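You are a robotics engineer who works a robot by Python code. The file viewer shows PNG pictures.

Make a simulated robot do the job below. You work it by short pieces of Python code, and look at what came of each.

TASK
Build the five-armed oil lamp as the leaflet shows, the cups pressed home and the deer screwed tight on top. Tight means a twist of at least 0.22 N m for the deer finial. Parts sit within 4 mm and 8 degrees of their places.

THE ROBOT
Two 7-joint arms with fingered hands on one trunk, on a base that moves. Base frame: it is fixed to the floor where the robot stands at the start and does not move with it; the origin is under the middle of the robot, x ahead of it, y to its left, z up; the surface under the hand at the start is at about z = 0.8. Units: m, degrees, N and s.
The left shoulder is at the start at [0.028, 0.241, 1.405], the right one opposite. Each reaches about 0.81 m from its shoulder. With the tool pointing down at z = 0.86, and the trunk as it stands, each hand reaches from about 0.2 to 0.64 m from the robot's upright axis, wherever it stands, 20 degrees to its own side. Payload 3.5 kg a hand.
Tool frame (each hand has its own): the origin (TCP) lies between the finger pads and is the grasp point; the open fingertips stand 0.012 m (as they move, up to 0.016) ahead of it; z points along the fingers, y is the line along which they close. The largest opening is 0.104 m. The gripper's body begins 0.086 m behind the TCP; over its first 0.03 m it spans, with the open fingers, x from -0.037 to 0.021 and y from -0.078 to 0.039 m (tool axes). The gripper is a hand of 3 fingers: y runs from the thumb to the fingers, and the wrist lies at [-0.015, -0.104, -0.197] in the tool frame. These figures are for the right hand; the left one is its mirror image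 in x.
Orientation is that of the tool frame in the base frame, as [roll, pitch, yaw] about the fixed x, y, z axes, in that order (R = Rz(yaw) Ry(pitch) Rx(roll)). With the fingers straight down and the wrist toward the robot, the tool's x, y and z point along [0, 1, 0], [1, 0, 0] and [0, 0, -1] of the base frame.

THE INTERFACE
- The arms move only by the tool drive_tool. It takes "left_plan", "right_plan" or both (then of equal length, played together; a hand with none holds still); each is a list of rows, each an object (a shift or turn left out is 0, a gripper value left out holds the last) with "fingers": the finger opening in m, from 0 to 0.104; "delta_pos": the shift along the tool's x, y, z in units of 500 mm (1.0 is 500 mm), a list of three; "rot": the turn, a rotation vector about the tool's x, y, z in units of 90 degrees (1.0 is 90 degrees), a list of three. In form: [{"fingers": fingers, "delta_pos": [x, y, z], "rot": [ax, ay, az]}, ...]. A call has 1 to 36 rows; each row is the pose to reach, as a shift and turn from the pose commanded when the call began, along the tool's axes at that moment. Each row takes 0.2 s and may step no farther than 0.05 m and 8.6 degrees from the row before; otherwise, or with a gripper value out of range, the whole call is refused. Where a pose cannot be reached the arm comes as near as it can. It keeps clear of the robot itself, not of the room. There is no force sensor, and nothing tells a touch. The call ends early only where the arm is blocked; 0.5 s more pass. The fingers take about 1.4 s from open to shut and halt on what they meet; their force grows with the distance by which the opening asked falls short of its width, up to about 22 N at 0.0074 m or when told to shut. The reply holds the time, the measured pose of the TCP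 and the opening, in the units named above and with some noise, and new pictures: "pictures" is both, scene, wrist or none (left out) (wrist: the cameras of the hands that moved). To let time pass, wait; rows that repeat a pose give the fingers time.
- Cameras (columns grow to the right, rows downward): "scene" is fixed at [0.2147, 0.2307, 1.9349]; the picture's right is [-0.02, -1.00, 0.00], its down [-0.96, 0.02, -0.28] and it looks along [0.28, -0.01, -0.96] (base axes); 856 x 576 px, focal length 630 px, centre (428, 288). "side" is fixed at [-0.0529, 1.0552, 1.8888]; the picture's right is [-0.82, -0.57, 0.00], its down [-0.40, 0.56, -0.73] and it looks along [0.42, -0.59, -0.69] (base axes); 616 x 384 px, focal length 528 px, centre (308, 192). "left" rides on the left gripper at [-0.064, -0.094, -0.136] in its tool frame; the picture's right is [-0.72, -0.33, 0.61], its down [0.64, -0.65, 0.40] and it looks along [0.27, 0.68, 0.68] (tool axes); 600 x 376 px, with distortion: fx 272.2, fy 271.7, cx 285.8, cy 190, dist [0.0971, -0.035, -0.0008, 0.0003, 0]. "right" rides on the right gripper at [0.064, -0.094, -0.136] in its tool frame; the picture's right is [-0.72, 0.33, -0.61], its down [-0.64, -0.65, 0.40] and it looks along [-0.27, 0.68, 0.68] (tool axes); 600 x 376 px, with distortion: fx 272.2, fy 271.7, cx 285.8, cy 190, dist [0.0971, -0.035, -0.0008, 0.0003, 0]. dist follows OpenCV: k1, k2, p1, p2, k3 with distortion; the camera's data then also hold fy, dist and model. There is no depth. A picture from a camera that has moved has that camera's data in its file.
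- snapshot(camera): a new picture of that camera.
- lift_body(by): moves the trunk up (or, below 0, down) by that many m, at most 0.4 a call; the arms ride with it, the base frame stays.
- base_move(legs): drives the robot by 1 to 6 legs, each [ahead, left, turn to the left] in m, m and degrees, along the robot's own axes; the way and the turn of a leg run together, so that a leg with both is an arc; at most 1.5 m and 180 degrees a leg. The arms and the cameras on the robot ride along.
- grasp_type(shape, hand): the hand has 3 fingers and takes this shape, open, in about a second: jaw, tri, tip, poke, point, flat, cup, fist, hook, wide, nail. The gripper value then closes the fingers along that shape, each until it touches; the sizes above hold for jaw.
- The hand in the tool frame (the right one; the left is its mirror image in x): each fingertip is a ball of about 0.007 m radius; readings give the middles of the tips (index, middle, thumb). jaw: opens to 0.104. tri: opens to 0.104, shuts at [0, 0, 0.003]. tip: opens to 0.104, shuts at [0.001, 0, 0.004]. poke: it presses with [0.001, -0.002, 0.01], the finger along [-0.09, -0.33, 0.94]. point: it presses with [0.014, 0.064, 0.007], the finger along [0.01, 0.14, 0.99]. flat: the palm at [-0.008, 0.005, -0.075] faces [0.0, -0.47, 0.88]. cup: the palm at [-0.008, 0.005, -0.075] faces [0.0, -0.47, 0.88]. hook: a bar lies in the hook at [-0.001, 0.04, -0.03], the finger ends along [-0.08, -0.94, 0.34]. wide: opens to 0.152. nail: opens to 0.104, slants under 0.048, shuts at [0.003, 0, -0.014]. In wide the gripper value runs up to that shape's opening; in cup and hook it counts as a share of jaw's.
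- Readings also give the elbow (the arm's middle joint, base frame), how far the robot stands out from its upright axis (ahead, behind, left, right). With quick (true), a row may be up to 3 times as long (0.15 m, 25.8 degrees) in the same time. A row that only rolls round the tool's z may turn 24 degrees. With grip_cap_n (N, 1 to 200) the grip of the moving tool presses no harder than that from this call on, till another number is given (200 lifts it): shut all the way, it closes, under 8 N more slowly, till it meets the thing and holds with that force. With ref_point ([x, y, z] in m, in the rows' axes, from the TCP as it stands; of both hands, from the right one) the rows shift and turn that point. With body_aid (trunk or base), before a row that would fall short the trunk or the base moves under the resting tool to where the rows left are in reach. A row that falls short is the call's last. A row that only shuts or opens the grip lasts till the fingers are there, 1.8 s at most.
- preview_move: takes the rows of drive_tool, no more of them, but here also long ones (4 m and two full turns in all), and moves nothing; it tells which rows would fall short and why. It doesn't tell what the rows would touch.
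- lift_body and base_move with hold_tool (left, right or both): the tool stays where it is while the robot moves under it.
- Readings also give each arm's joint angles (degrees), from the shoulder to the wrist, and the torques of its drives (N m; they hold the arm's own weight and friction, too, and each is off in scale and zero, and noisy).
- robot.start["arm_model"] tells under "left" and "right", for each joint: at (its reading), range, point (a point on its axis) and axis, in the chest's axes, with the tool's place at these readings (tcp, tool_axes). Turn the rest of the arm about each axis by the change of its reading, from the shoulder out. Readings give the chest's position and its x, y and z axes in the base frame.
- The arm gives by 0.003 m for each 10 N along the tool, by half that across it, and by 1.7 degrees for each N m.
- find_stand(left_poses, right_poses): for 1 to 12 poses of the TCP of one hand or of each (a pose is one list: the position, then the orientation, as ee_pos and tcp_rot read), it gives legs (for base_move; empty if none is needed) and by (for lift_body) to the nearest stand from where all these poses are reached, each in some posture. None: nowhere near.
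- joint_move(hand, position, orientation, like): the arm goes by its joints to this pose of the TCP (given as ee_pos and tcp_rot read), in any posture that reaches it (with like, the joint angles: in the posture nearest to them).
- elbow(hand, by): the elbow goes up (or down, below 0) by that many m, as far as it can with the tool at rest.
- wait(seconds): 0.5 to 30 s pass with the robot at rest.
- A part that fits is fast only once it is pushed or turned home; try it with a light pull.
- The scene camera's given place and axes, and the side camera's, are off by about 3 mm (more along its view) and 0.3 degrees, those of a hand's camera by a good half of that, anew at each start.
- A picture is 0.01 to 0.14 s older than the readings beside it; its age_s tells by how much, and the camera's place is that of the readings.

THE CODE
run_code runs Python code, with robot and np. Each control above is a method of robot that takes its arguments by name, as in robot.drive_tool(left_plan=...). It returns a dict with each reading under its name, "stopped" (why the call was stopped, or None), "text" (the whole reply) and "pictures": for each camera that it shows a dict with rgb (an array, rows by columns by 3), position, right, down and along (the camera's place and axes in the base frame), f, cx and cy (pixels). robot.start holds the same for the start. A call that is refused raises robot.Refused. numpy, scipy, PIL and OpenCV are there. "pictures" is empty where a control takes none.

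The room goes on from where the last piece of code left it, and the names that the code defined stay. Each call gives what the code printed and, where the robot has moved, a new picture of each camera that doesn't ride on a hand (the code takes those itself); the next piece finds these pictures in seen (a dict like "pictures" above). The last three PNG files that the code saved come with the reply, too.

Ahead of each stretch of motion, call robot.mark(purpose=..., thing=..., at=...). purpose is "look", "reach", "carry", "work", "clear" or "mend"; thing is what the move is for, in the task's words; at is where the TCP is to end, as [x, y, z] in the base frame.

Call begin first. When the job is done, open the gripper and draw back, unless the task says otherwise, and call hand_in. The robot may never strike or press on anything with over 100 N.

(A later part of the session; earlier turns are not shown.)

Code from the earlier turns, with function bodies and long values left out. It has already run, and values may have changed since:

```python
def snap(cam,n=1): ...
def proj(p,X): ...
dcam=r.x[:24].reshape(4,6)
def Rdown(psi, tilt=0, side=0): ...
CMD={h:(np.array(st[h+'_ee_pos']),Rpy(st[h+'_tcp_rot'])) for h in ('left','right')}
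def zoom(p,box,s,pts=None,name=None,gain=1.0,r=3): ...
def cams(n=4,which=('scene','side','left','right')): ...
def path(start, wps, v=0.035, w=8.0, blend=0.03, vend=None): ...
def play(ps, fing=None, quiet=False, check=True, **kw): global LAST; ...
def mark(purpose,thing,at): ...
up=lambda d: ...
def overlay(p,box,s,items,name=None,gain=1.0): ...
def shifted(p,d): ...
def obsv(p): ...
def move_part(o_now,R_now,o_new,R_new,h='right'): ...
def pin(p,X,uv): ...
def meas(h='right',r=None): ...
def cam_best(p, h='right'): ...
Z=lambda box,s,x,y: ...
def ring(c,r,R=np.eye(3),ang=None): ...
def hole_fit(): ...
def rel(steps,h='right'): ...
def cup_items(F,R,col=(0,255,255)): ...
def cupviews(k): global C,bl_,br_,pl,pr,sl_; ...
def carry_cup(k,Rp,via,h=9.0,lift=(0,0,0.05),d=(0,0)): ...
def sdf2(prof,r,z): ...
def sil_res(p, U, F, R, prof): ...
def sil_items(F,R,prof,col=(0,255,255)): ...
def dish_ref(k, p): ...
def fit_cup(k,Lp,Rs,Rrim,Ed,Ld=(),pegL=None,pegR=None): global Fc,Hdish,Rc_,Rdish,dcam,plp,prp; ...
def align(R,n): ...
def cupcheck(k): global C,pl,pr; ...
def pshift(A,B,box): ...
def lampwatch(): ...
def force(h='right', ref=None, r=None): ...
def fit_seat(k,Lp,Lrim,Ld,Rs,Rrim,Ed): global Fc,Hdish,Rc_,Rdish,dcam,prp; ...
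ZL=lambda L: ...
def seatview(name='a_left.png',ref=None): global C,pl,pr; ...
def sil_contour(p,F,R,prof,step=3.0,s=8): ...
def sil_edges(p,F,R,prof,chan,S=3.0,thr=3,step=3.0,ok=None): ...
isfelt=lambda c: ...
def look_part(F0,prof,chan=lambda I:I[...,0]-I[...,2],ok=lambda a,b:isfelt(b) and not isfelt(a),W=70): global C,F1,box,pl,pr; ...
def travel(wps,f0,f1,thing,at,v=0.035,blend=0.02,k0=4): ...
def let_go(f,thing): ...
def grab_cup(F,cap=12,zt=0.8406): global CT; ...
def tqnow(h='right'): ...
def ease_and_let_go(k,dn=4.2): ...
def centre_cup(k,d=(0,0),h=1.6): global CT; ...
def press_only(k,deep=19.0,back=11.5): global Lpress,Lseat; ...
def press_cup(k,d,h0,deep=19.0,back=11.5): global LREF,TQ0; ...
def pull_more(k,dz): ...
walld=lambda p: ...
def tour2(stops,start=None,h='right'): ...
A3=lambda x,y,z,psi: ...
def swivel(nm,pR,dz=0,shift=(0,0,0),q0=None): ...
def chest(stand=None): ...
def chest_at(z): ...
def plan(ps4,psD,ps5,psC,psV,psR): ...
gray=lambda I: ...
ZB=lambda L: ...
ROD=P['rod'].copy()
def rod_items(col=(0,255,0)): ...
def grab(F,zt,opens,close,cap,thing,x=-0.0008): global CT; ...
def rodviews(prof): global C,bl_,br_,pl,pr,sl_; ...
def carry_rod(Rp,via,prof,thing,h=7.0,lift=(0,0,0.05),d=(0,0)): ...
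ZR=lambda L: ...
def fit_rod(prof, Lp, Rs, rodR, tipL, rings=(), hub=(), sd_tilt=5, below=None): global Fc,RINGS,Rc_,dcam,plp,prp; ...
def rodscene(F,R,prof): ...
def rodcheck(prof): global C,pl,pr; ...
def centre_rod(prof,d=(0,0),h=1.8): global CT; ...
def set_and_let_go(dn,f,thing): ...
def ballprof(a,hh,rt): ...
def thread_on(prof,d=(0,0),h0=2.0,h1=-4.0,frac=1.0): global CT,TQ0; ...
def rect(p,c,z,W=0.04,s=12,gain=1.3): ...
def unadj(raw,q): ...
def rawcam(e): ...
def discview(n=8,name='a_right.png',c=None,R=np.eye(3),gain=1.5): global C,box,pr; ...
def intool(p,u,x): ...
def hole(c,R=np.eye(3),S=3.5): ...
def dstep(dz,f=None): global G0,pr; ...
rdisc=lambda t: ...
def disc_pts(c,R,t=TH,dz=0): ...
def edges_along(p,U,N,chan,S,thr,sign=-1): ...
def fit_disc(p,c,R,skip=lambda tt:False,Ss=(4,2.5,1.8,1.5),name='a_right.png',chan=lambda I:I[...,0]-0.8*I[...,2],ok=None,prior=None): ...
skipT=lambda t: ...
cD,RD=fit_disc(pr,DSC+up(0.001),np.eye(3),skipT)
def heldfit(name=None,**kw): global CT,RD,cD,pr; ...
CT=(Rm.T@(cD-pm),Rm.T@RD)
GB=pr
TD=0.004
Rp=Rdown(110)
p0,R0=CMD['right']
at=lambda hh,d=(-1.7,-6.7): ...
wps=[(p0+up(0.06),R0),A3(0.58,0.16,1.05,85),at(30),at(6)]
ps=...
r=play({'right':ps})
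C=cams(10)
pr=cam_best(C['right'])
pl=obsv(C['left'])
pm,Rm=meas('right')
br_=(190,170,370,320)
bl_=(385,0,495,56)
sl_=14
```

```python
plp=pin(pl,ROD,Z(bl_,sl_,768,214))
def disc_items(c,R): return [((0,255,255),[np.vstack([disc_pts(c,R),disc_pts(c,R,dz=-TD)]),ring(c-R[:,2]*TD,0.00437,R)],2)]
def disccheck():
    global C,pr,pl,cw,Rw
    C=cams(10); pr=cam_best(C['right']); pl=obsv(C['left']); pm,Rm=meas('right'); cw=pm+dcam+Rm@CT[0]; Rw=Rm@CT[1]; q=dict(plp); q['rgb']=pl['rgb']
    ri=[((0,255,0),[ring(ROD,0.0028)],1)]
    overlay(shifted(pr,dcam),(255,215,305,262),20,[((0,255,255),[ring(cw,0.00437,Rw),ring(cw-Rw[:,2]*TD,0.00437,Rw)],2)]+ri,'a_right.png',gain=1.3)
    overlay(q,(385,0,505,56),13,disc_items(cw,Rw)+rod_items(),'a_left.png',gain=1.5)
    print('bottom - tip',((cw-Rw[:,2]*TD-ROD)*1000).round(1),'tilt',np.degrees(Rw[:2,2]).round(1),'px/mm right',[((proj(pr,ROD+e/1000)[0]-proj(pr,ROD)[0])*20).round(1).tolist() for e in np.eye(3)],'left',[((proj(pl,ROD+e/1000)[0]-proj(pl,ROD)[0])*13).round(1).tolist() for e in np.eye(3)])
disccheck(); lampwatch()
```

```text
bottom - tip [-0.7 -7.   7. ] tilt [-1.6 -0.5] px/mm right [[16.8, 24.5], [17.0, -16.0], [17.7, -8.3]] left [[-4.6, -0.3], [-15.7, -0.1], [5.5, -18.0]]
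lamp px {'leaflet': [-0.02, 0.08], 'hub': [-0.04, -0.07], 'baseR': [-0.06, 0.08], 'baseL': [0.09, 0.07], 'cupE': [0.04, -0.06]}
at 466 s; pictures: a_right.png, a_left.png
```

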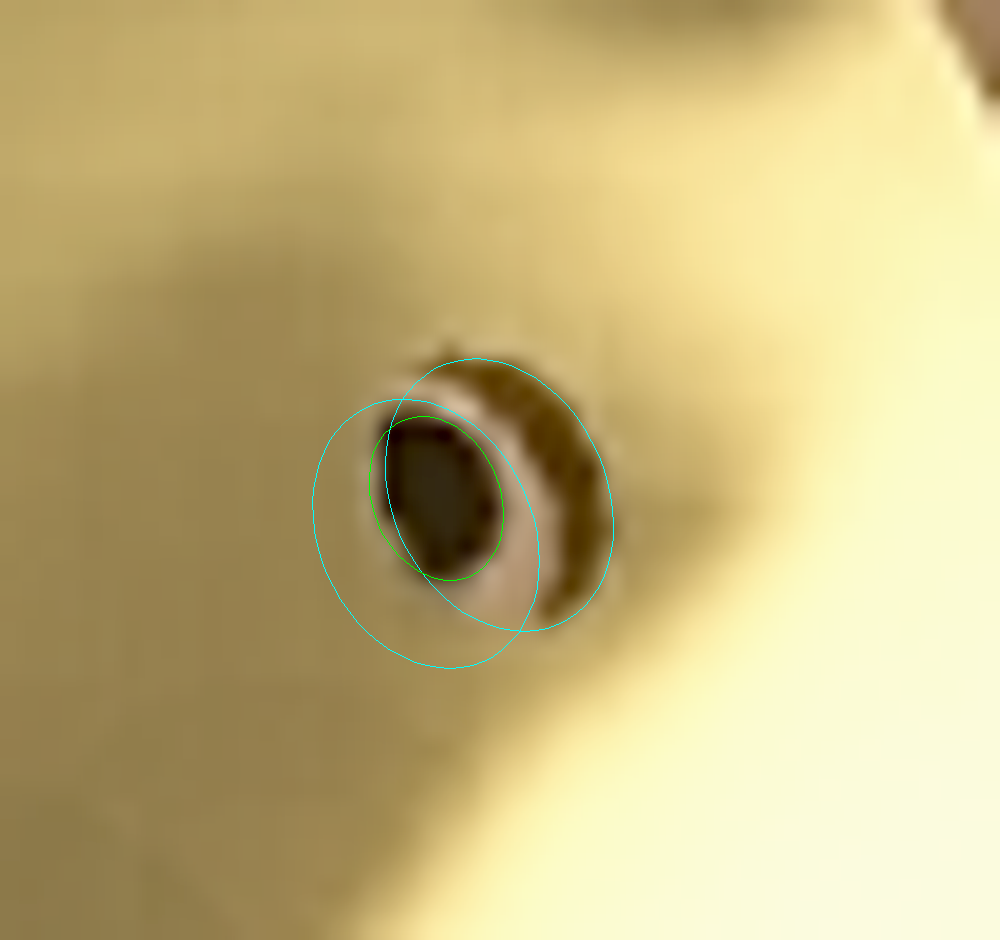

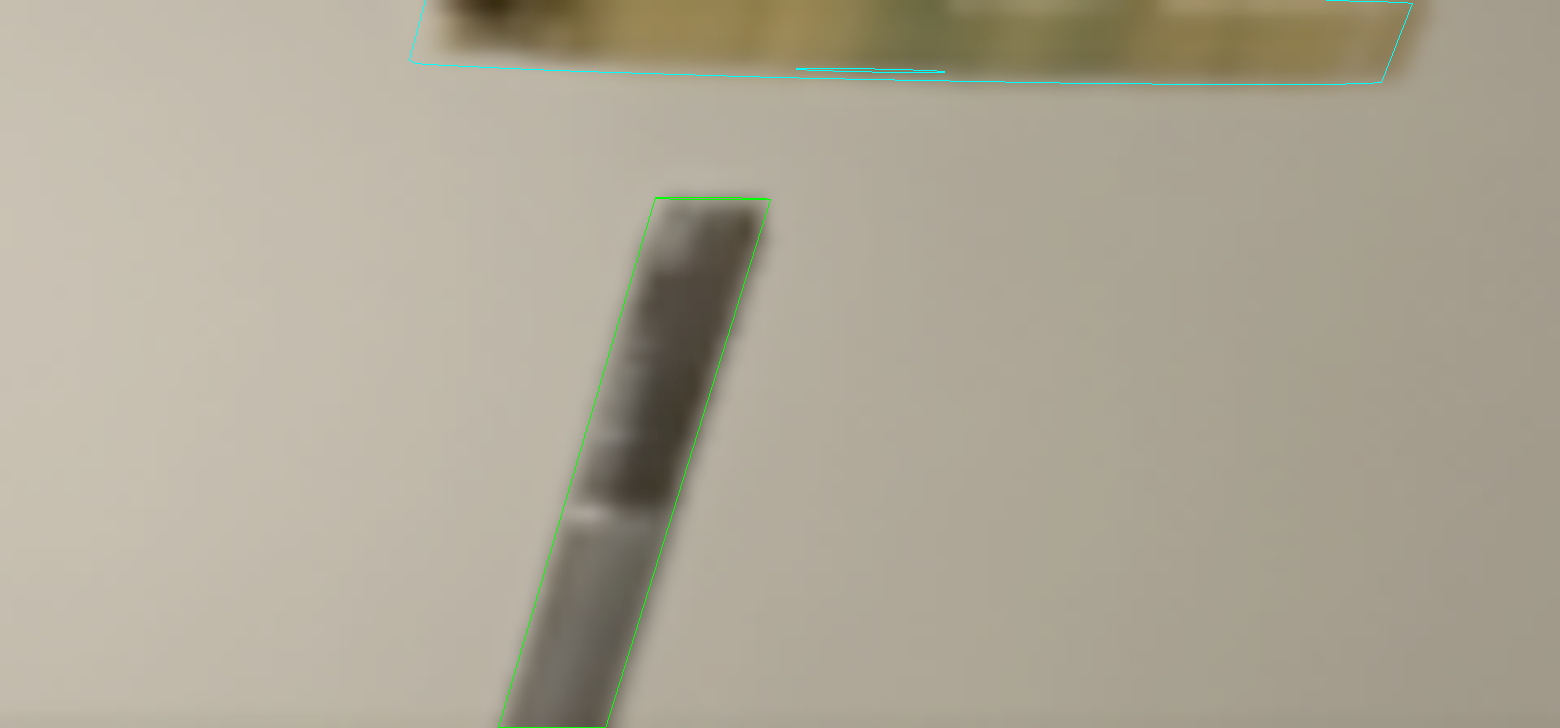

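```python
pm,Rm=meas('right'); TD=0.0045
cw=pm+dcam+Rm@CT[0]+np.array([-0.2,-1.3,0.9])/1000; CT=(Rm.T@(cw-dcam-pm),CT[1]); Rw=Rm@CT[1]
pe,Re=move_part(cw,Rw,ROD+up(TD+0.0018),align(Rw,np.array([0,0,1.])))
play({'right':[(pe+up(0.002),Re),(pe,Re)]},check=False); disccheck()
```

```text
right t 466.7 pos [0.413  0.3275 1.042 ] err mm [ 2.2 -0.9  1.9] rot err [ 0.15 -0.07 -0.1 ] w 0.0538 elbow [0.519, -0.0268, 1.1657] q [88.5, 61.3, -66.4, 125.8, 98.1, -67.8, -2.4] tq [9.08, 1.53, 5.17, 0.33, 0.15, 0.84, 0.2] chest z 1.1846 
bottom - tip [ 1.4 -0.5  2.7] tilt [-0.1  0.3] px/mm right [[18.1, 25.6], [18.5, -17.1], [17.6, -9.0]] left [[-4.6, -0.3], [-15.7, -0.1], [5.5, -18.0]]
at 467 s; pictures: scene, side, a_right.png, a_left.png
```

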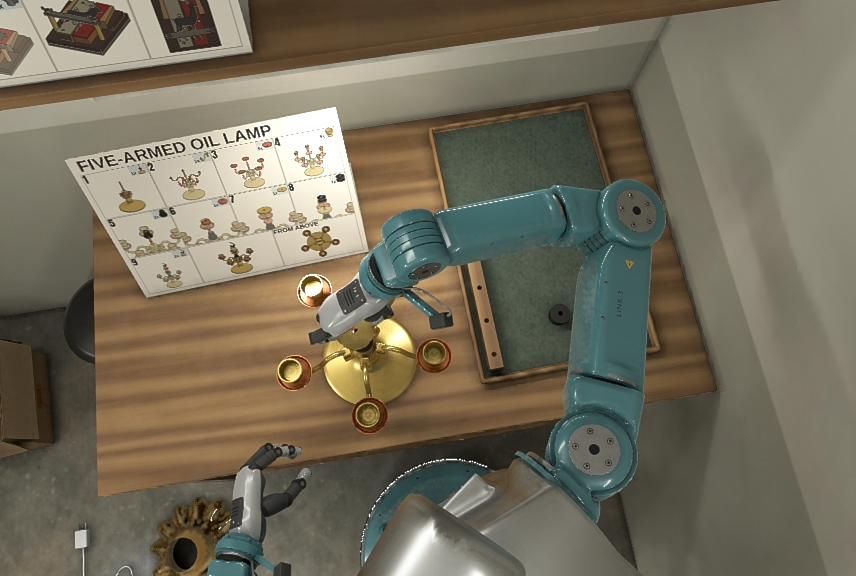

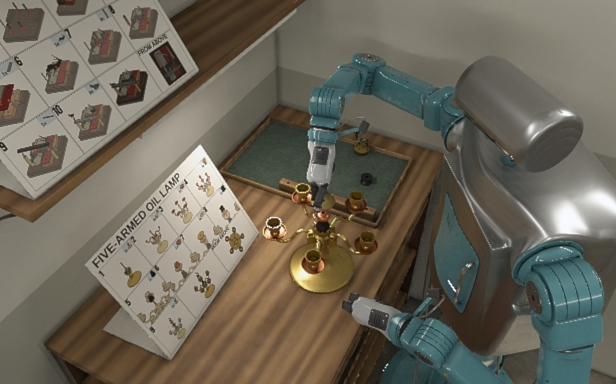

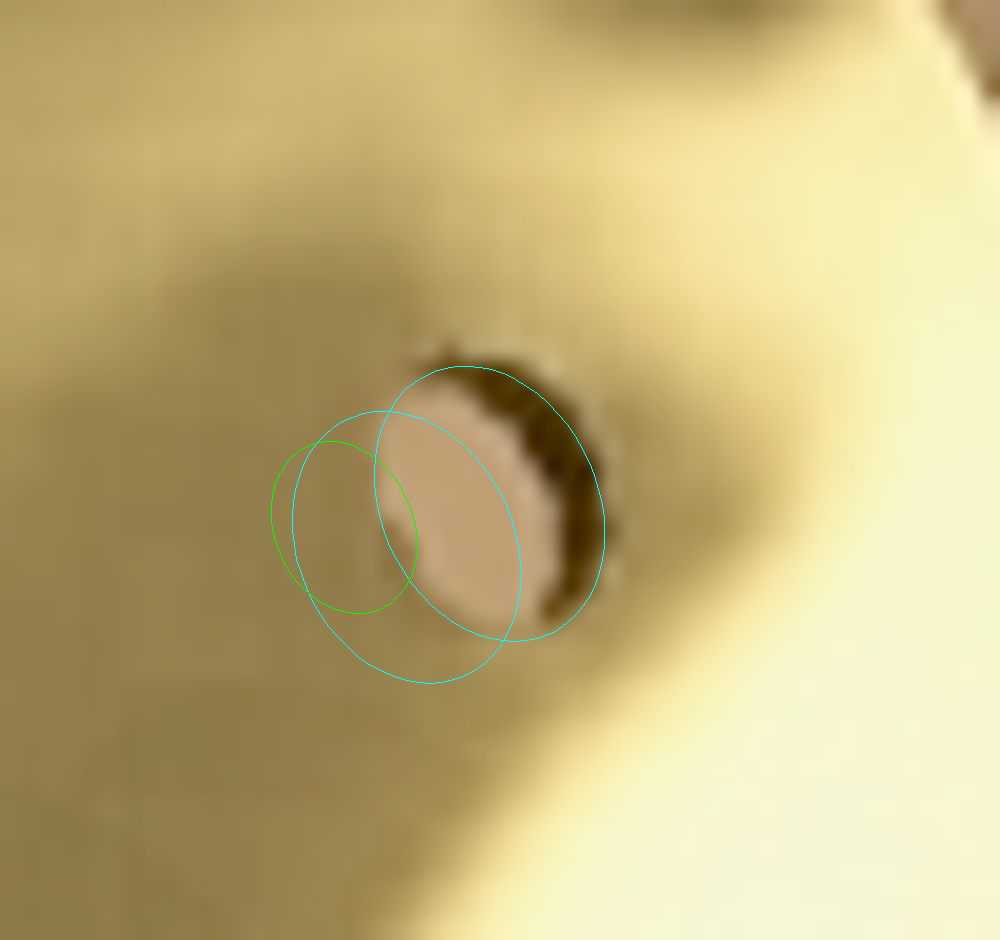

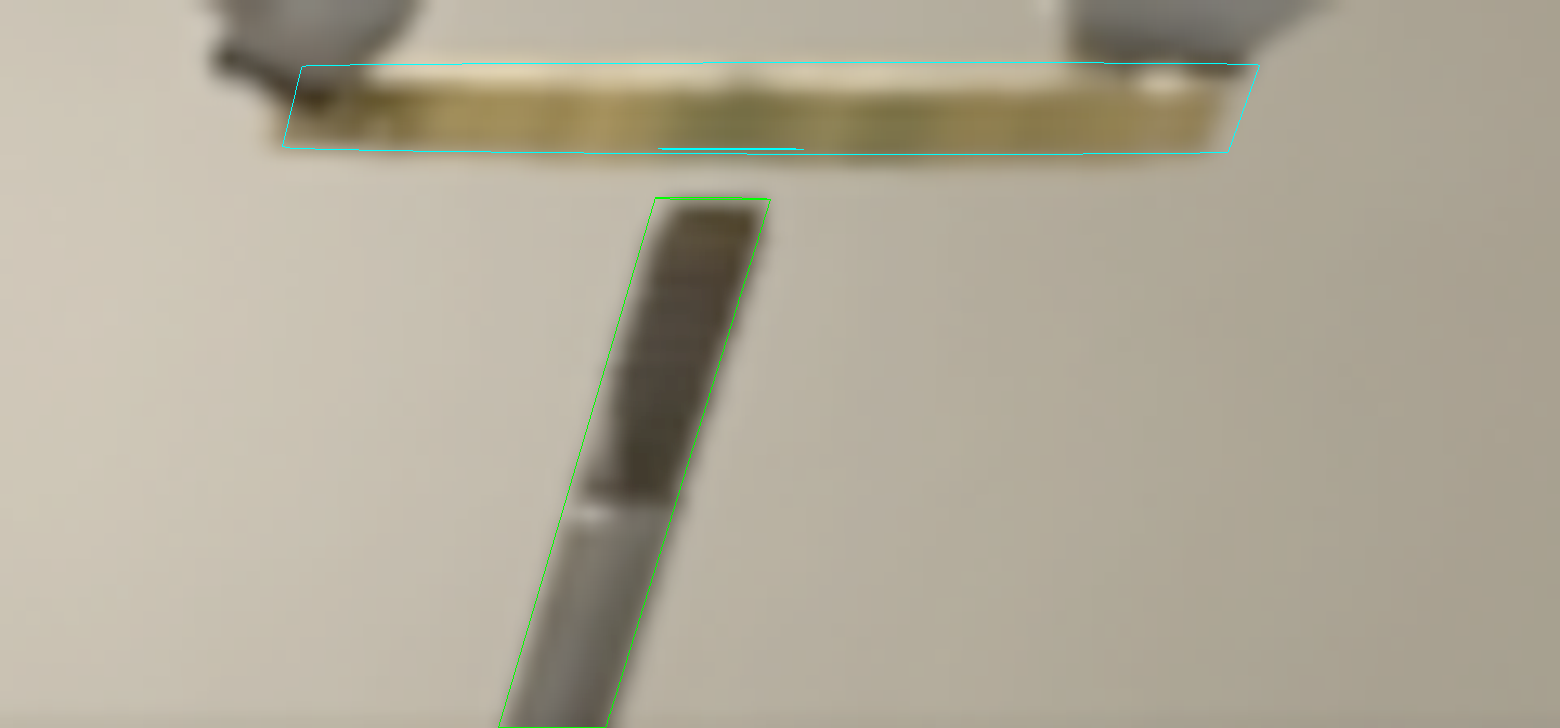

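```python
TD=0.004; PB=pr
play({'right':rel([(-1.4,-0.5,-1.0)])},check=False); disccheck()
overlay(shifted(pr,dcam),(190,170,370,320),7,[((0,255,255),[ring(cw,0.00437,Rw)],1)]+rod_items(),'a_big.png',gain=1.6)
```

```text
right t 467.2 pos [0.41   0.3268 1.0398] err mm [ 0.5 -1.   0.7] rot err [ 0.15  0.02 -0.25] w 0.0538 elbow [0.5178, -0.0284, 1.1608] q [88.2, 61.5, -66.5, 126.3, 97.8, -67.5, -2.1] tq [9.03, 1.49, 5.17, 0.39, 0.19, 0.83, 0.18] chest z 1.1847 
bottom - tip [-1.7 -1.2  1. ] tilt [-0.   0.3] px/mm right [[18.3, 25.7], [18.1, -17.4], [18.1, -8.9]] left [[-4.6, -0.3], [-15.7, -0.1], [5.5, -18.0]]
at 467 s; pictures: scene, side, a_right.png, a_left.png, a_big.png
```

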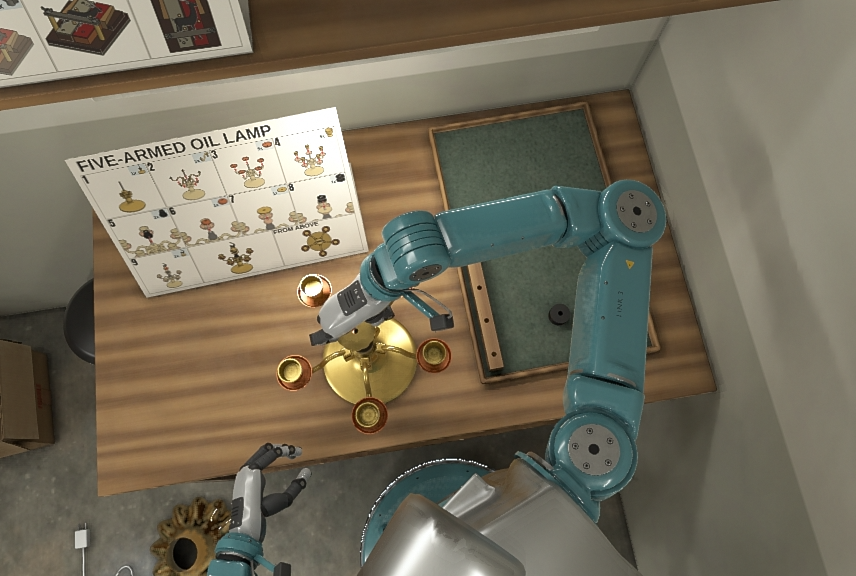

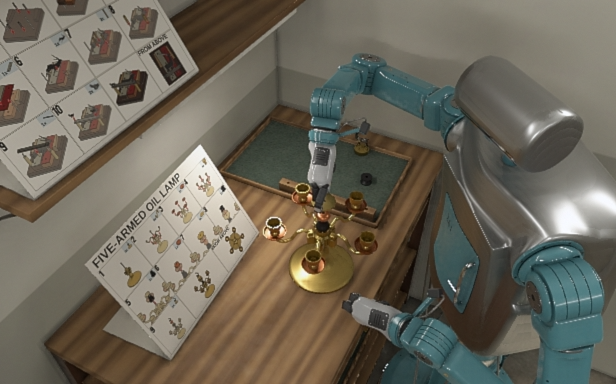

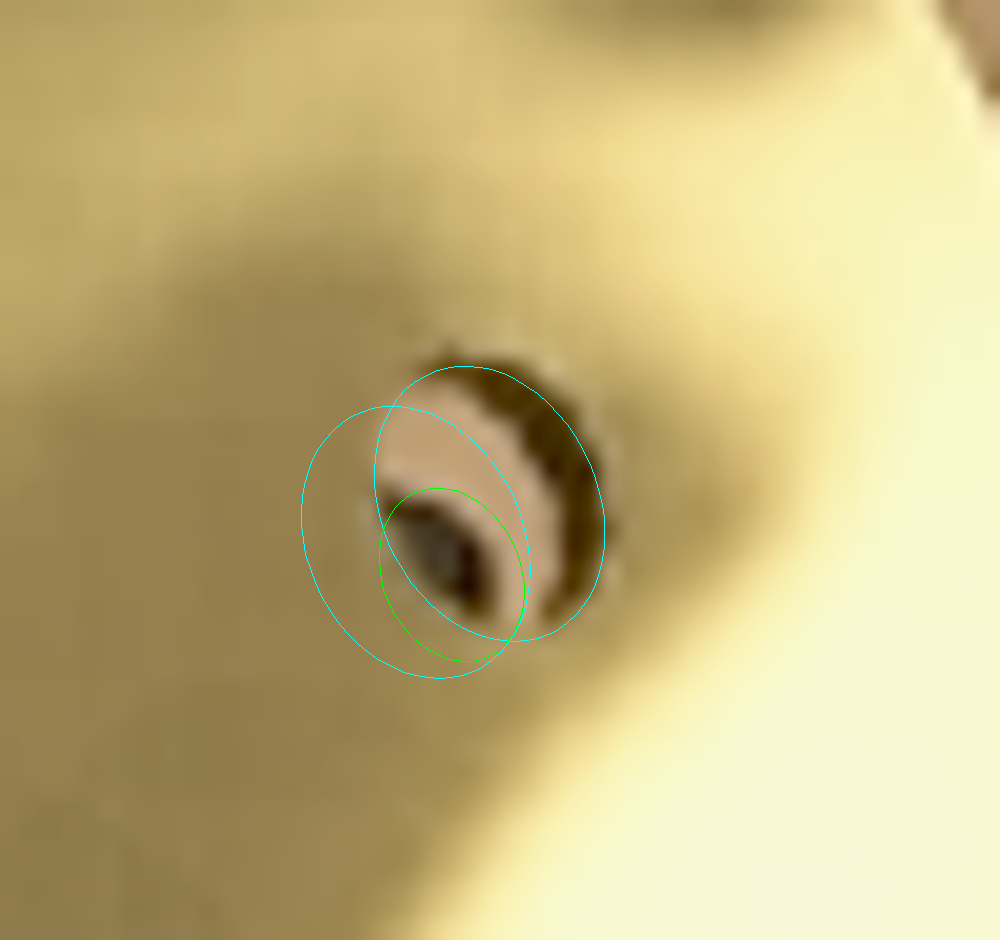

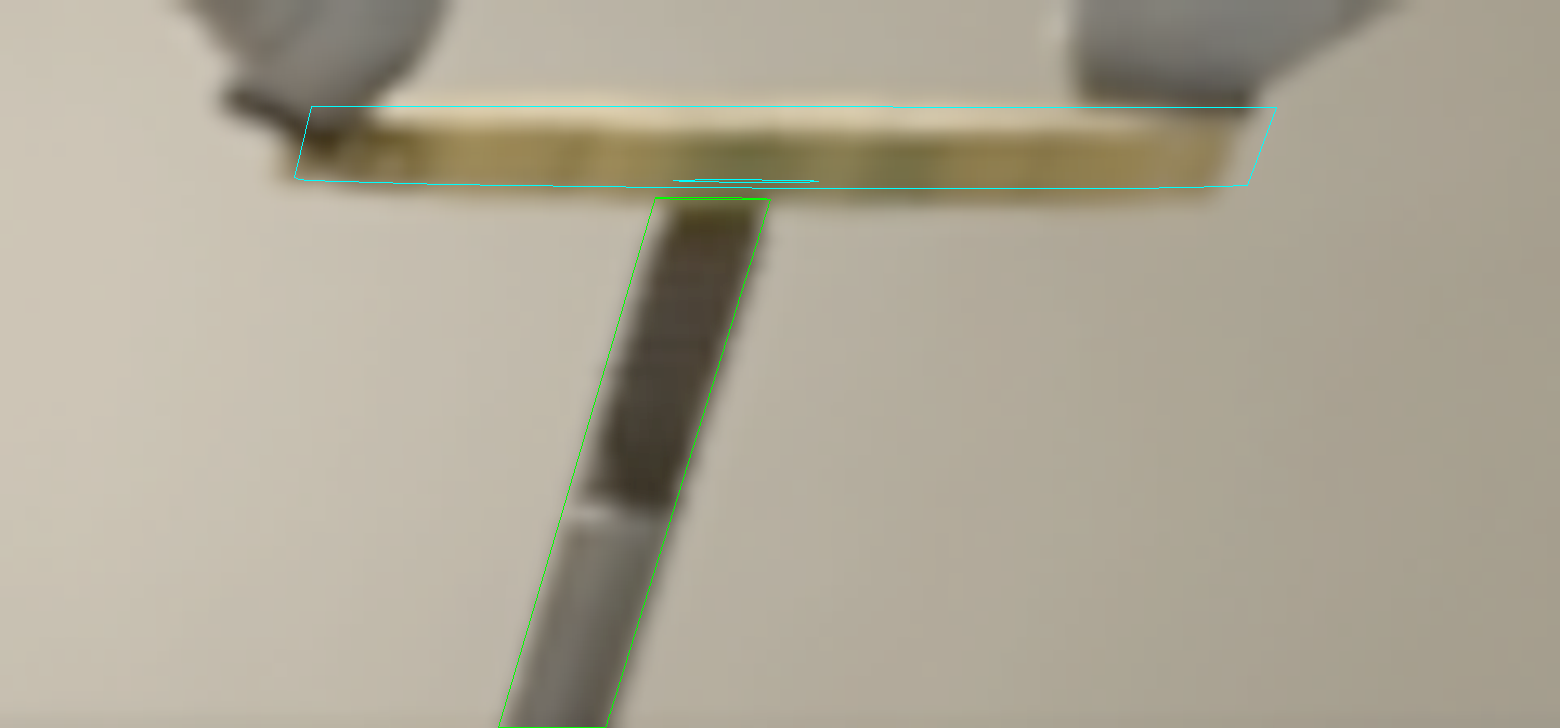

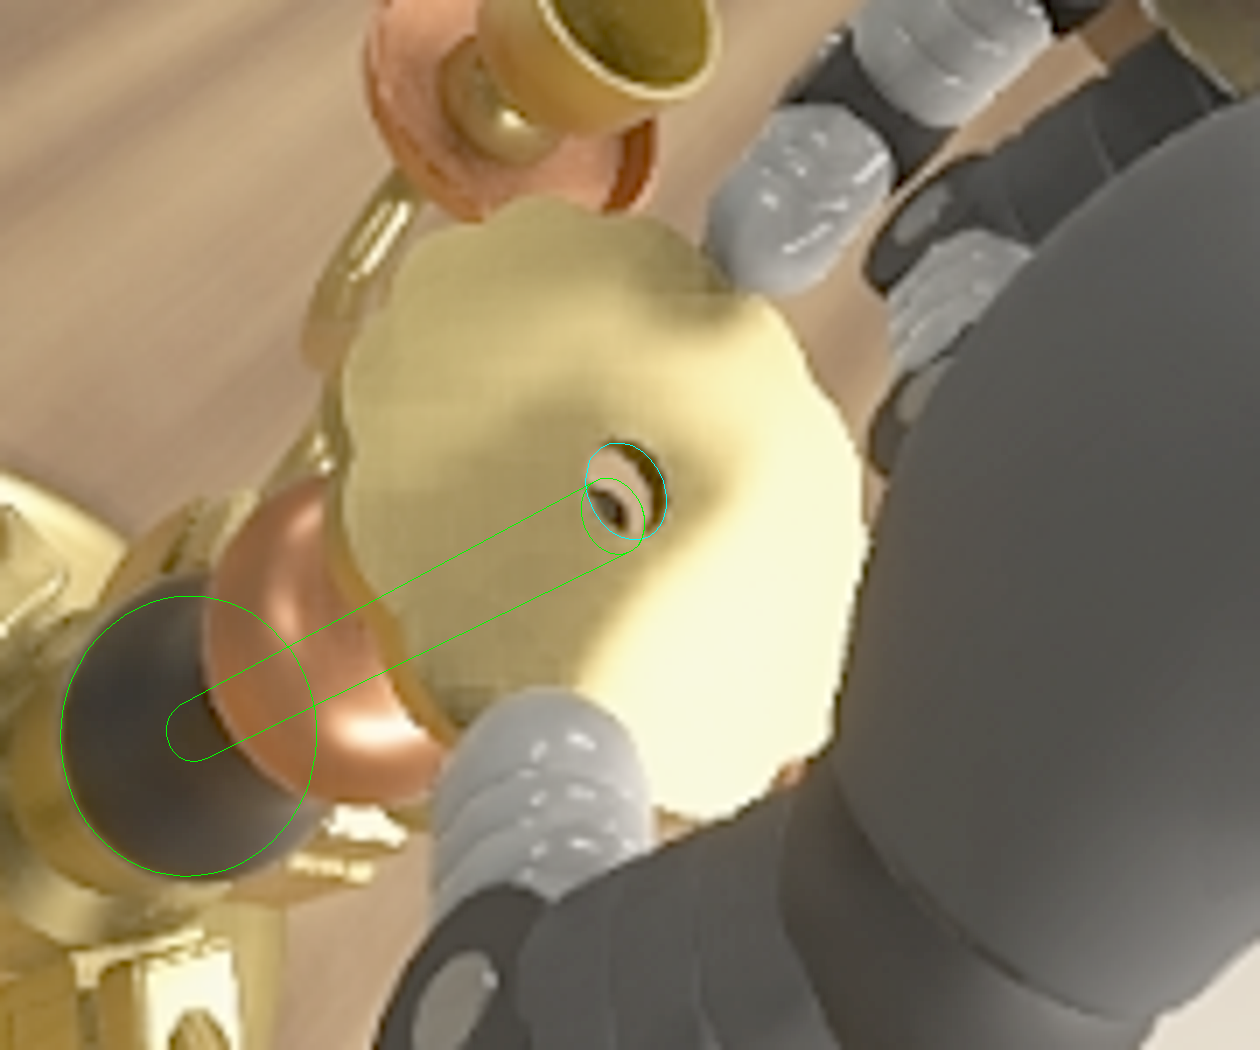

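```python
play({'right':rel([(1.3,0,0.2)]*2)},check=False); disccheck()
```

```text
right t 468.0 pos [0.4126 0.3269 1.0409] err mm [ 1.9 -1.   1.6] rot err [ 0.14  0.01 -0.22] w 0.0538 elbow [0.5201, -0.0281, 1.1636] q [88.2, 61.5, -66.4, 126.0, 98.0, -67.6, -2.6] tq [9.95, 0.49, 5.21, 0.07, 0.25, 0.65, 0.2] chest z 1.1847 
bottom - tip [ 1.  -1.1  2.1] tilt [-0.   0.3] px/mm right [[18.2, 25.6], [18.3, -17.1], [17.7, -9.1]] left [[-4.6, -0.3], [-15.7, -0.1], [5.5, -18.0]]
at 468 s; pictures: scene, side, a_right.png, a_left.png
```

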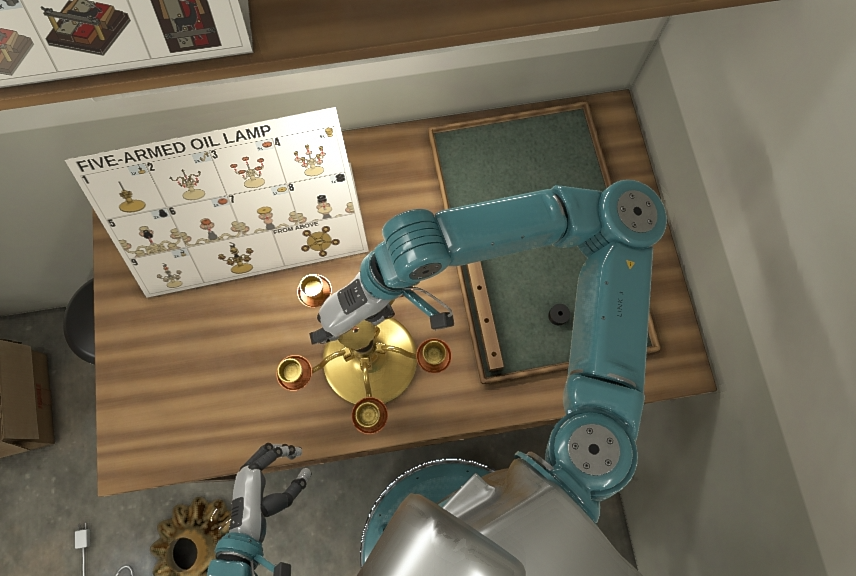

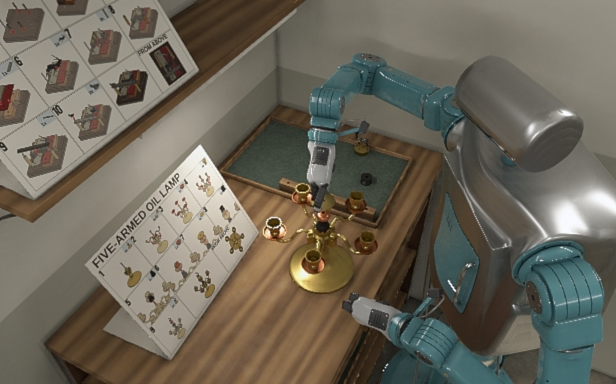

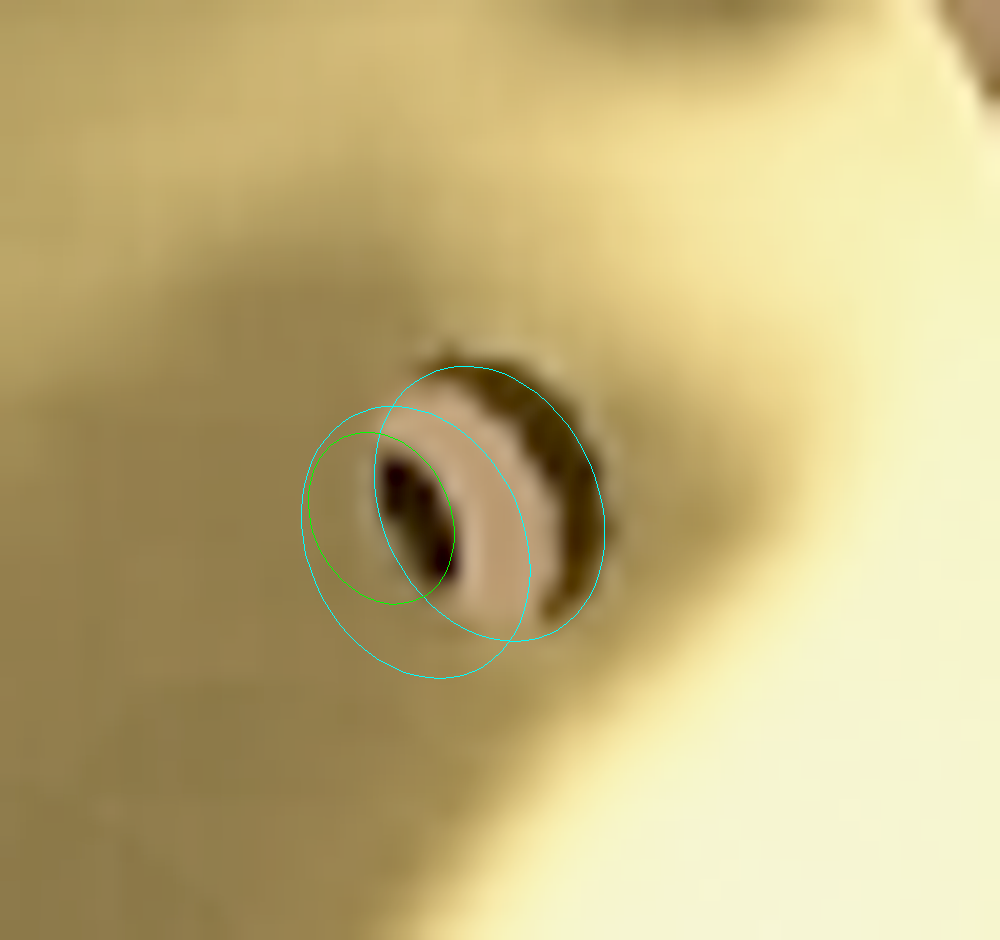

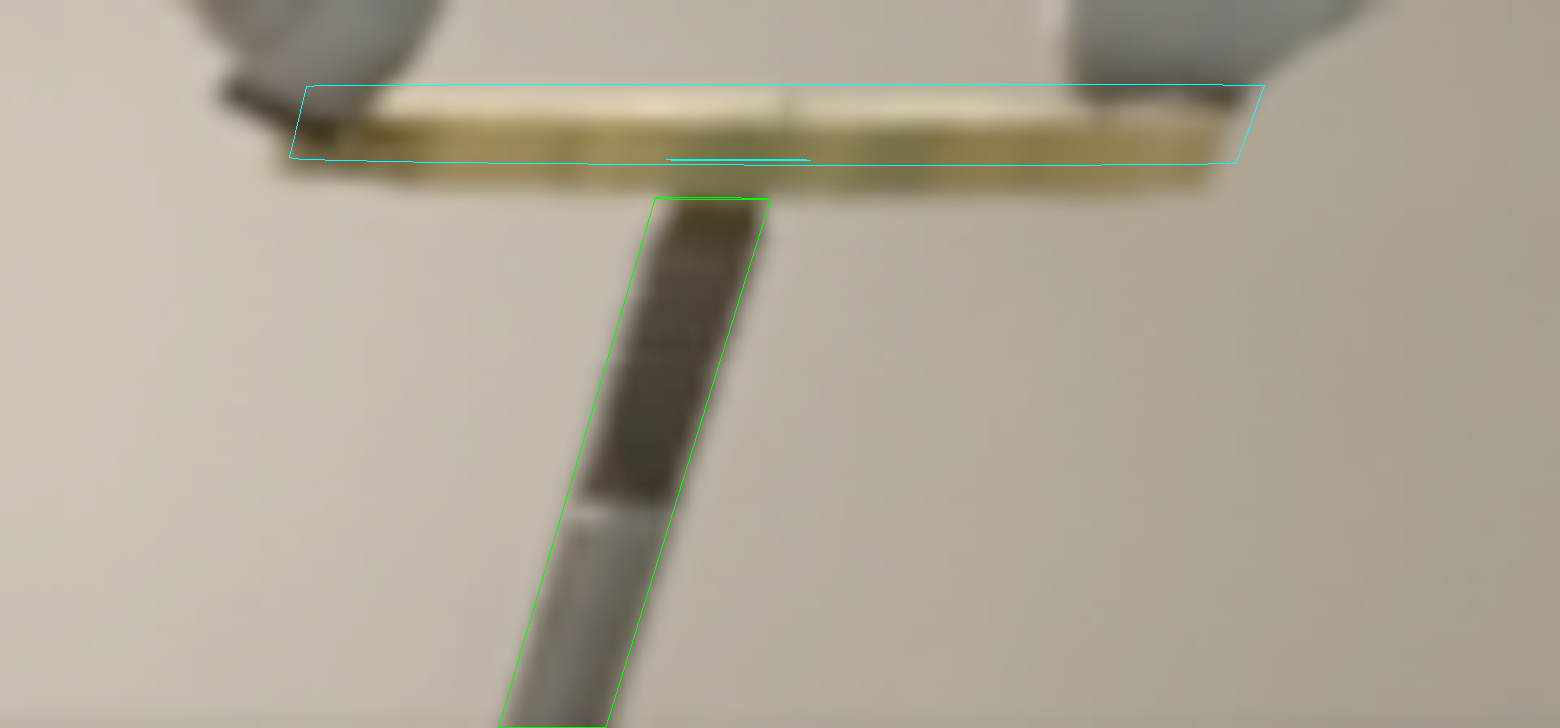

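```python
TQ0=tqnow(); play({'right':rel([(-0.1,0,-1.5),(-0.1,0,-3),(-0.1,0,-5),(-0.1,0,-7)])},check=False); print(force(ref=TQ0)[0]); disccheck(); lampwatch()
```

```text
right t 469.3 pos [0.412  0.3262 1.0335] err mm [ 1.3 -1.7  1.2] rot err [ 0.15  0.02 -0.26] w 0.0537 elbow [0.5178, -0.0299, 1.1617] q [87.3, 61.9, -66.8, 126.5, 97.1, -66.8, -2.7] tq [8.97, 1.44, 5.02, 0.29, 0.15, 0.84, 0.15] chest z 1.1847 
[-0.1  1.5 -1.4]
bottom - tip [ 0.3 -1.8 -5.3] tilt [-0.   0.3] px/mm right [[18.7, 26.2], [18.1, -17.2], [18.9, -9.6]] left [[-4.6, -0.3], [-15.7, -0.1], [5.5, -18.0]]
lamp px {'leaflet': [0.05, 0.04], 'hub': [-0.06, -0.02], 'baseR': [-0.04, 0.06], 'baseL': [0.08, 0.02], 'cupE': [0.04, -0.04]}
at 469 s; pictures: scene, side, a_right.png, a_left.png
```

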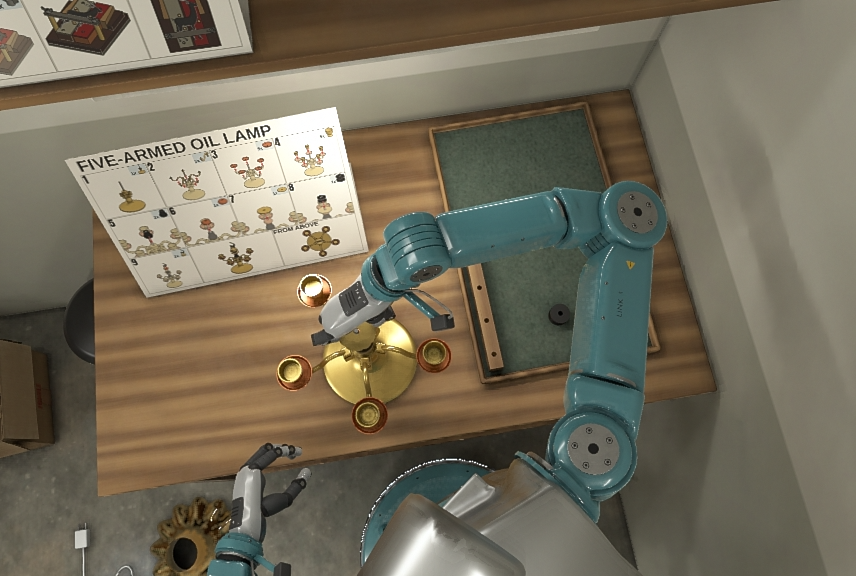

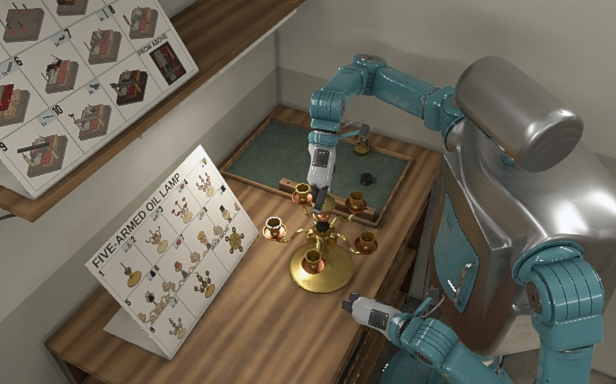

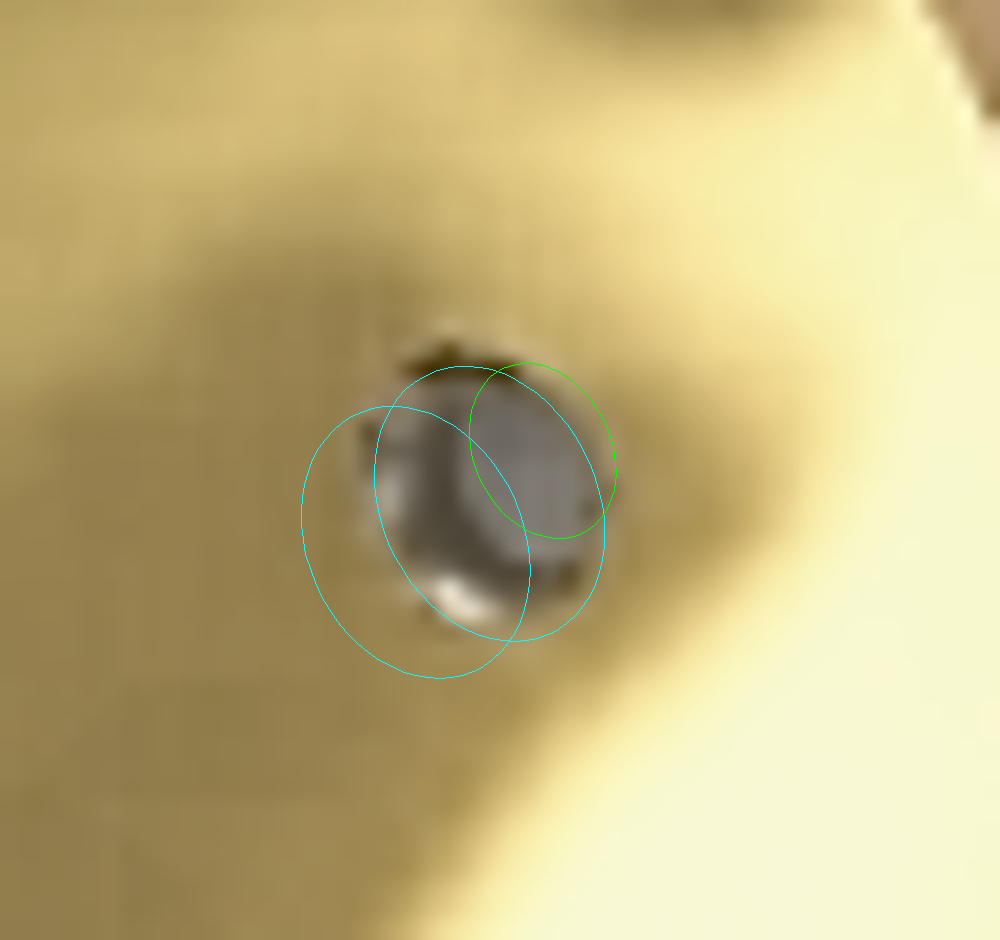

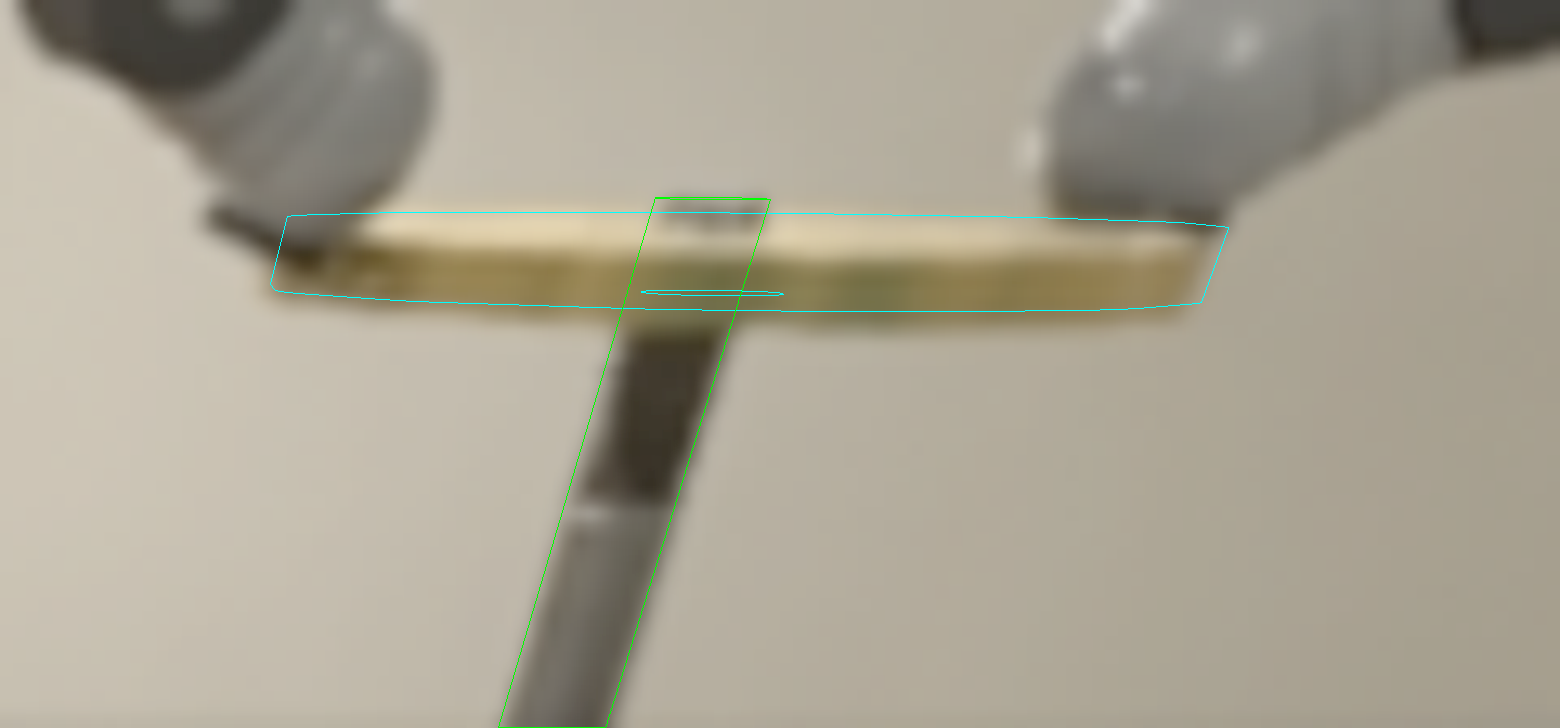

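```python
TQ0=tqnow(); play({'right':rel([(0,0.8,-3),(0,0.9,-8),(0,0.9,-13),(0,0.9,-19),(0,0.9,-24)])},check=False); print(force(ref=TQ0)[0]); disccheck(); lampwatch()
q=dict(plp); q['rgb']=pl['rgb']; overlay(q,(365,0,505,100),11,disc_items(cw,Rw)+rod_items(),'a_left.png',gain=1.5); zoom(pr,(190,170,370,320),7,name='a_right.png',gain=1.5)
```

```text
right t 470.7 pos [0.4119 0.326  1.01  ] err mm [ 1.3 -2.8  1.6] rot err [ 0.2   0.03 -0.18] w 0.0538 elbow [0.5176, -0.0353, 1.1521] q [84.1, 62.4, -68.2, 127.1, 93.9, -64.2, -3.4] tq [8.79, 0.78, 4.94, 0.36, 0.21, 0.76, 0.24] chest z 1.1847 
[-0.5 -0.3 -0. ]
bottom - tip [  0.3  -2.  -28.8] tilt [-0.   0.2] px/mm right [[20.7, 28.9], [17.6, -17.7], [23.0, -11.6]] left [[-4.6, -0.3], [-15.7, -0.1], [5.5, -18.0]]
lamp px {'leaflet': [0.05, 0.05], 'hub': [-0.0, -0.03], 'baseR': [-0.1, 0.08], 'baseL': [0.07, 0.05], 'cupE': [0.04, 0.03]}
at 471 s; pictures: scene, side, a_left.png, a_right.png
```

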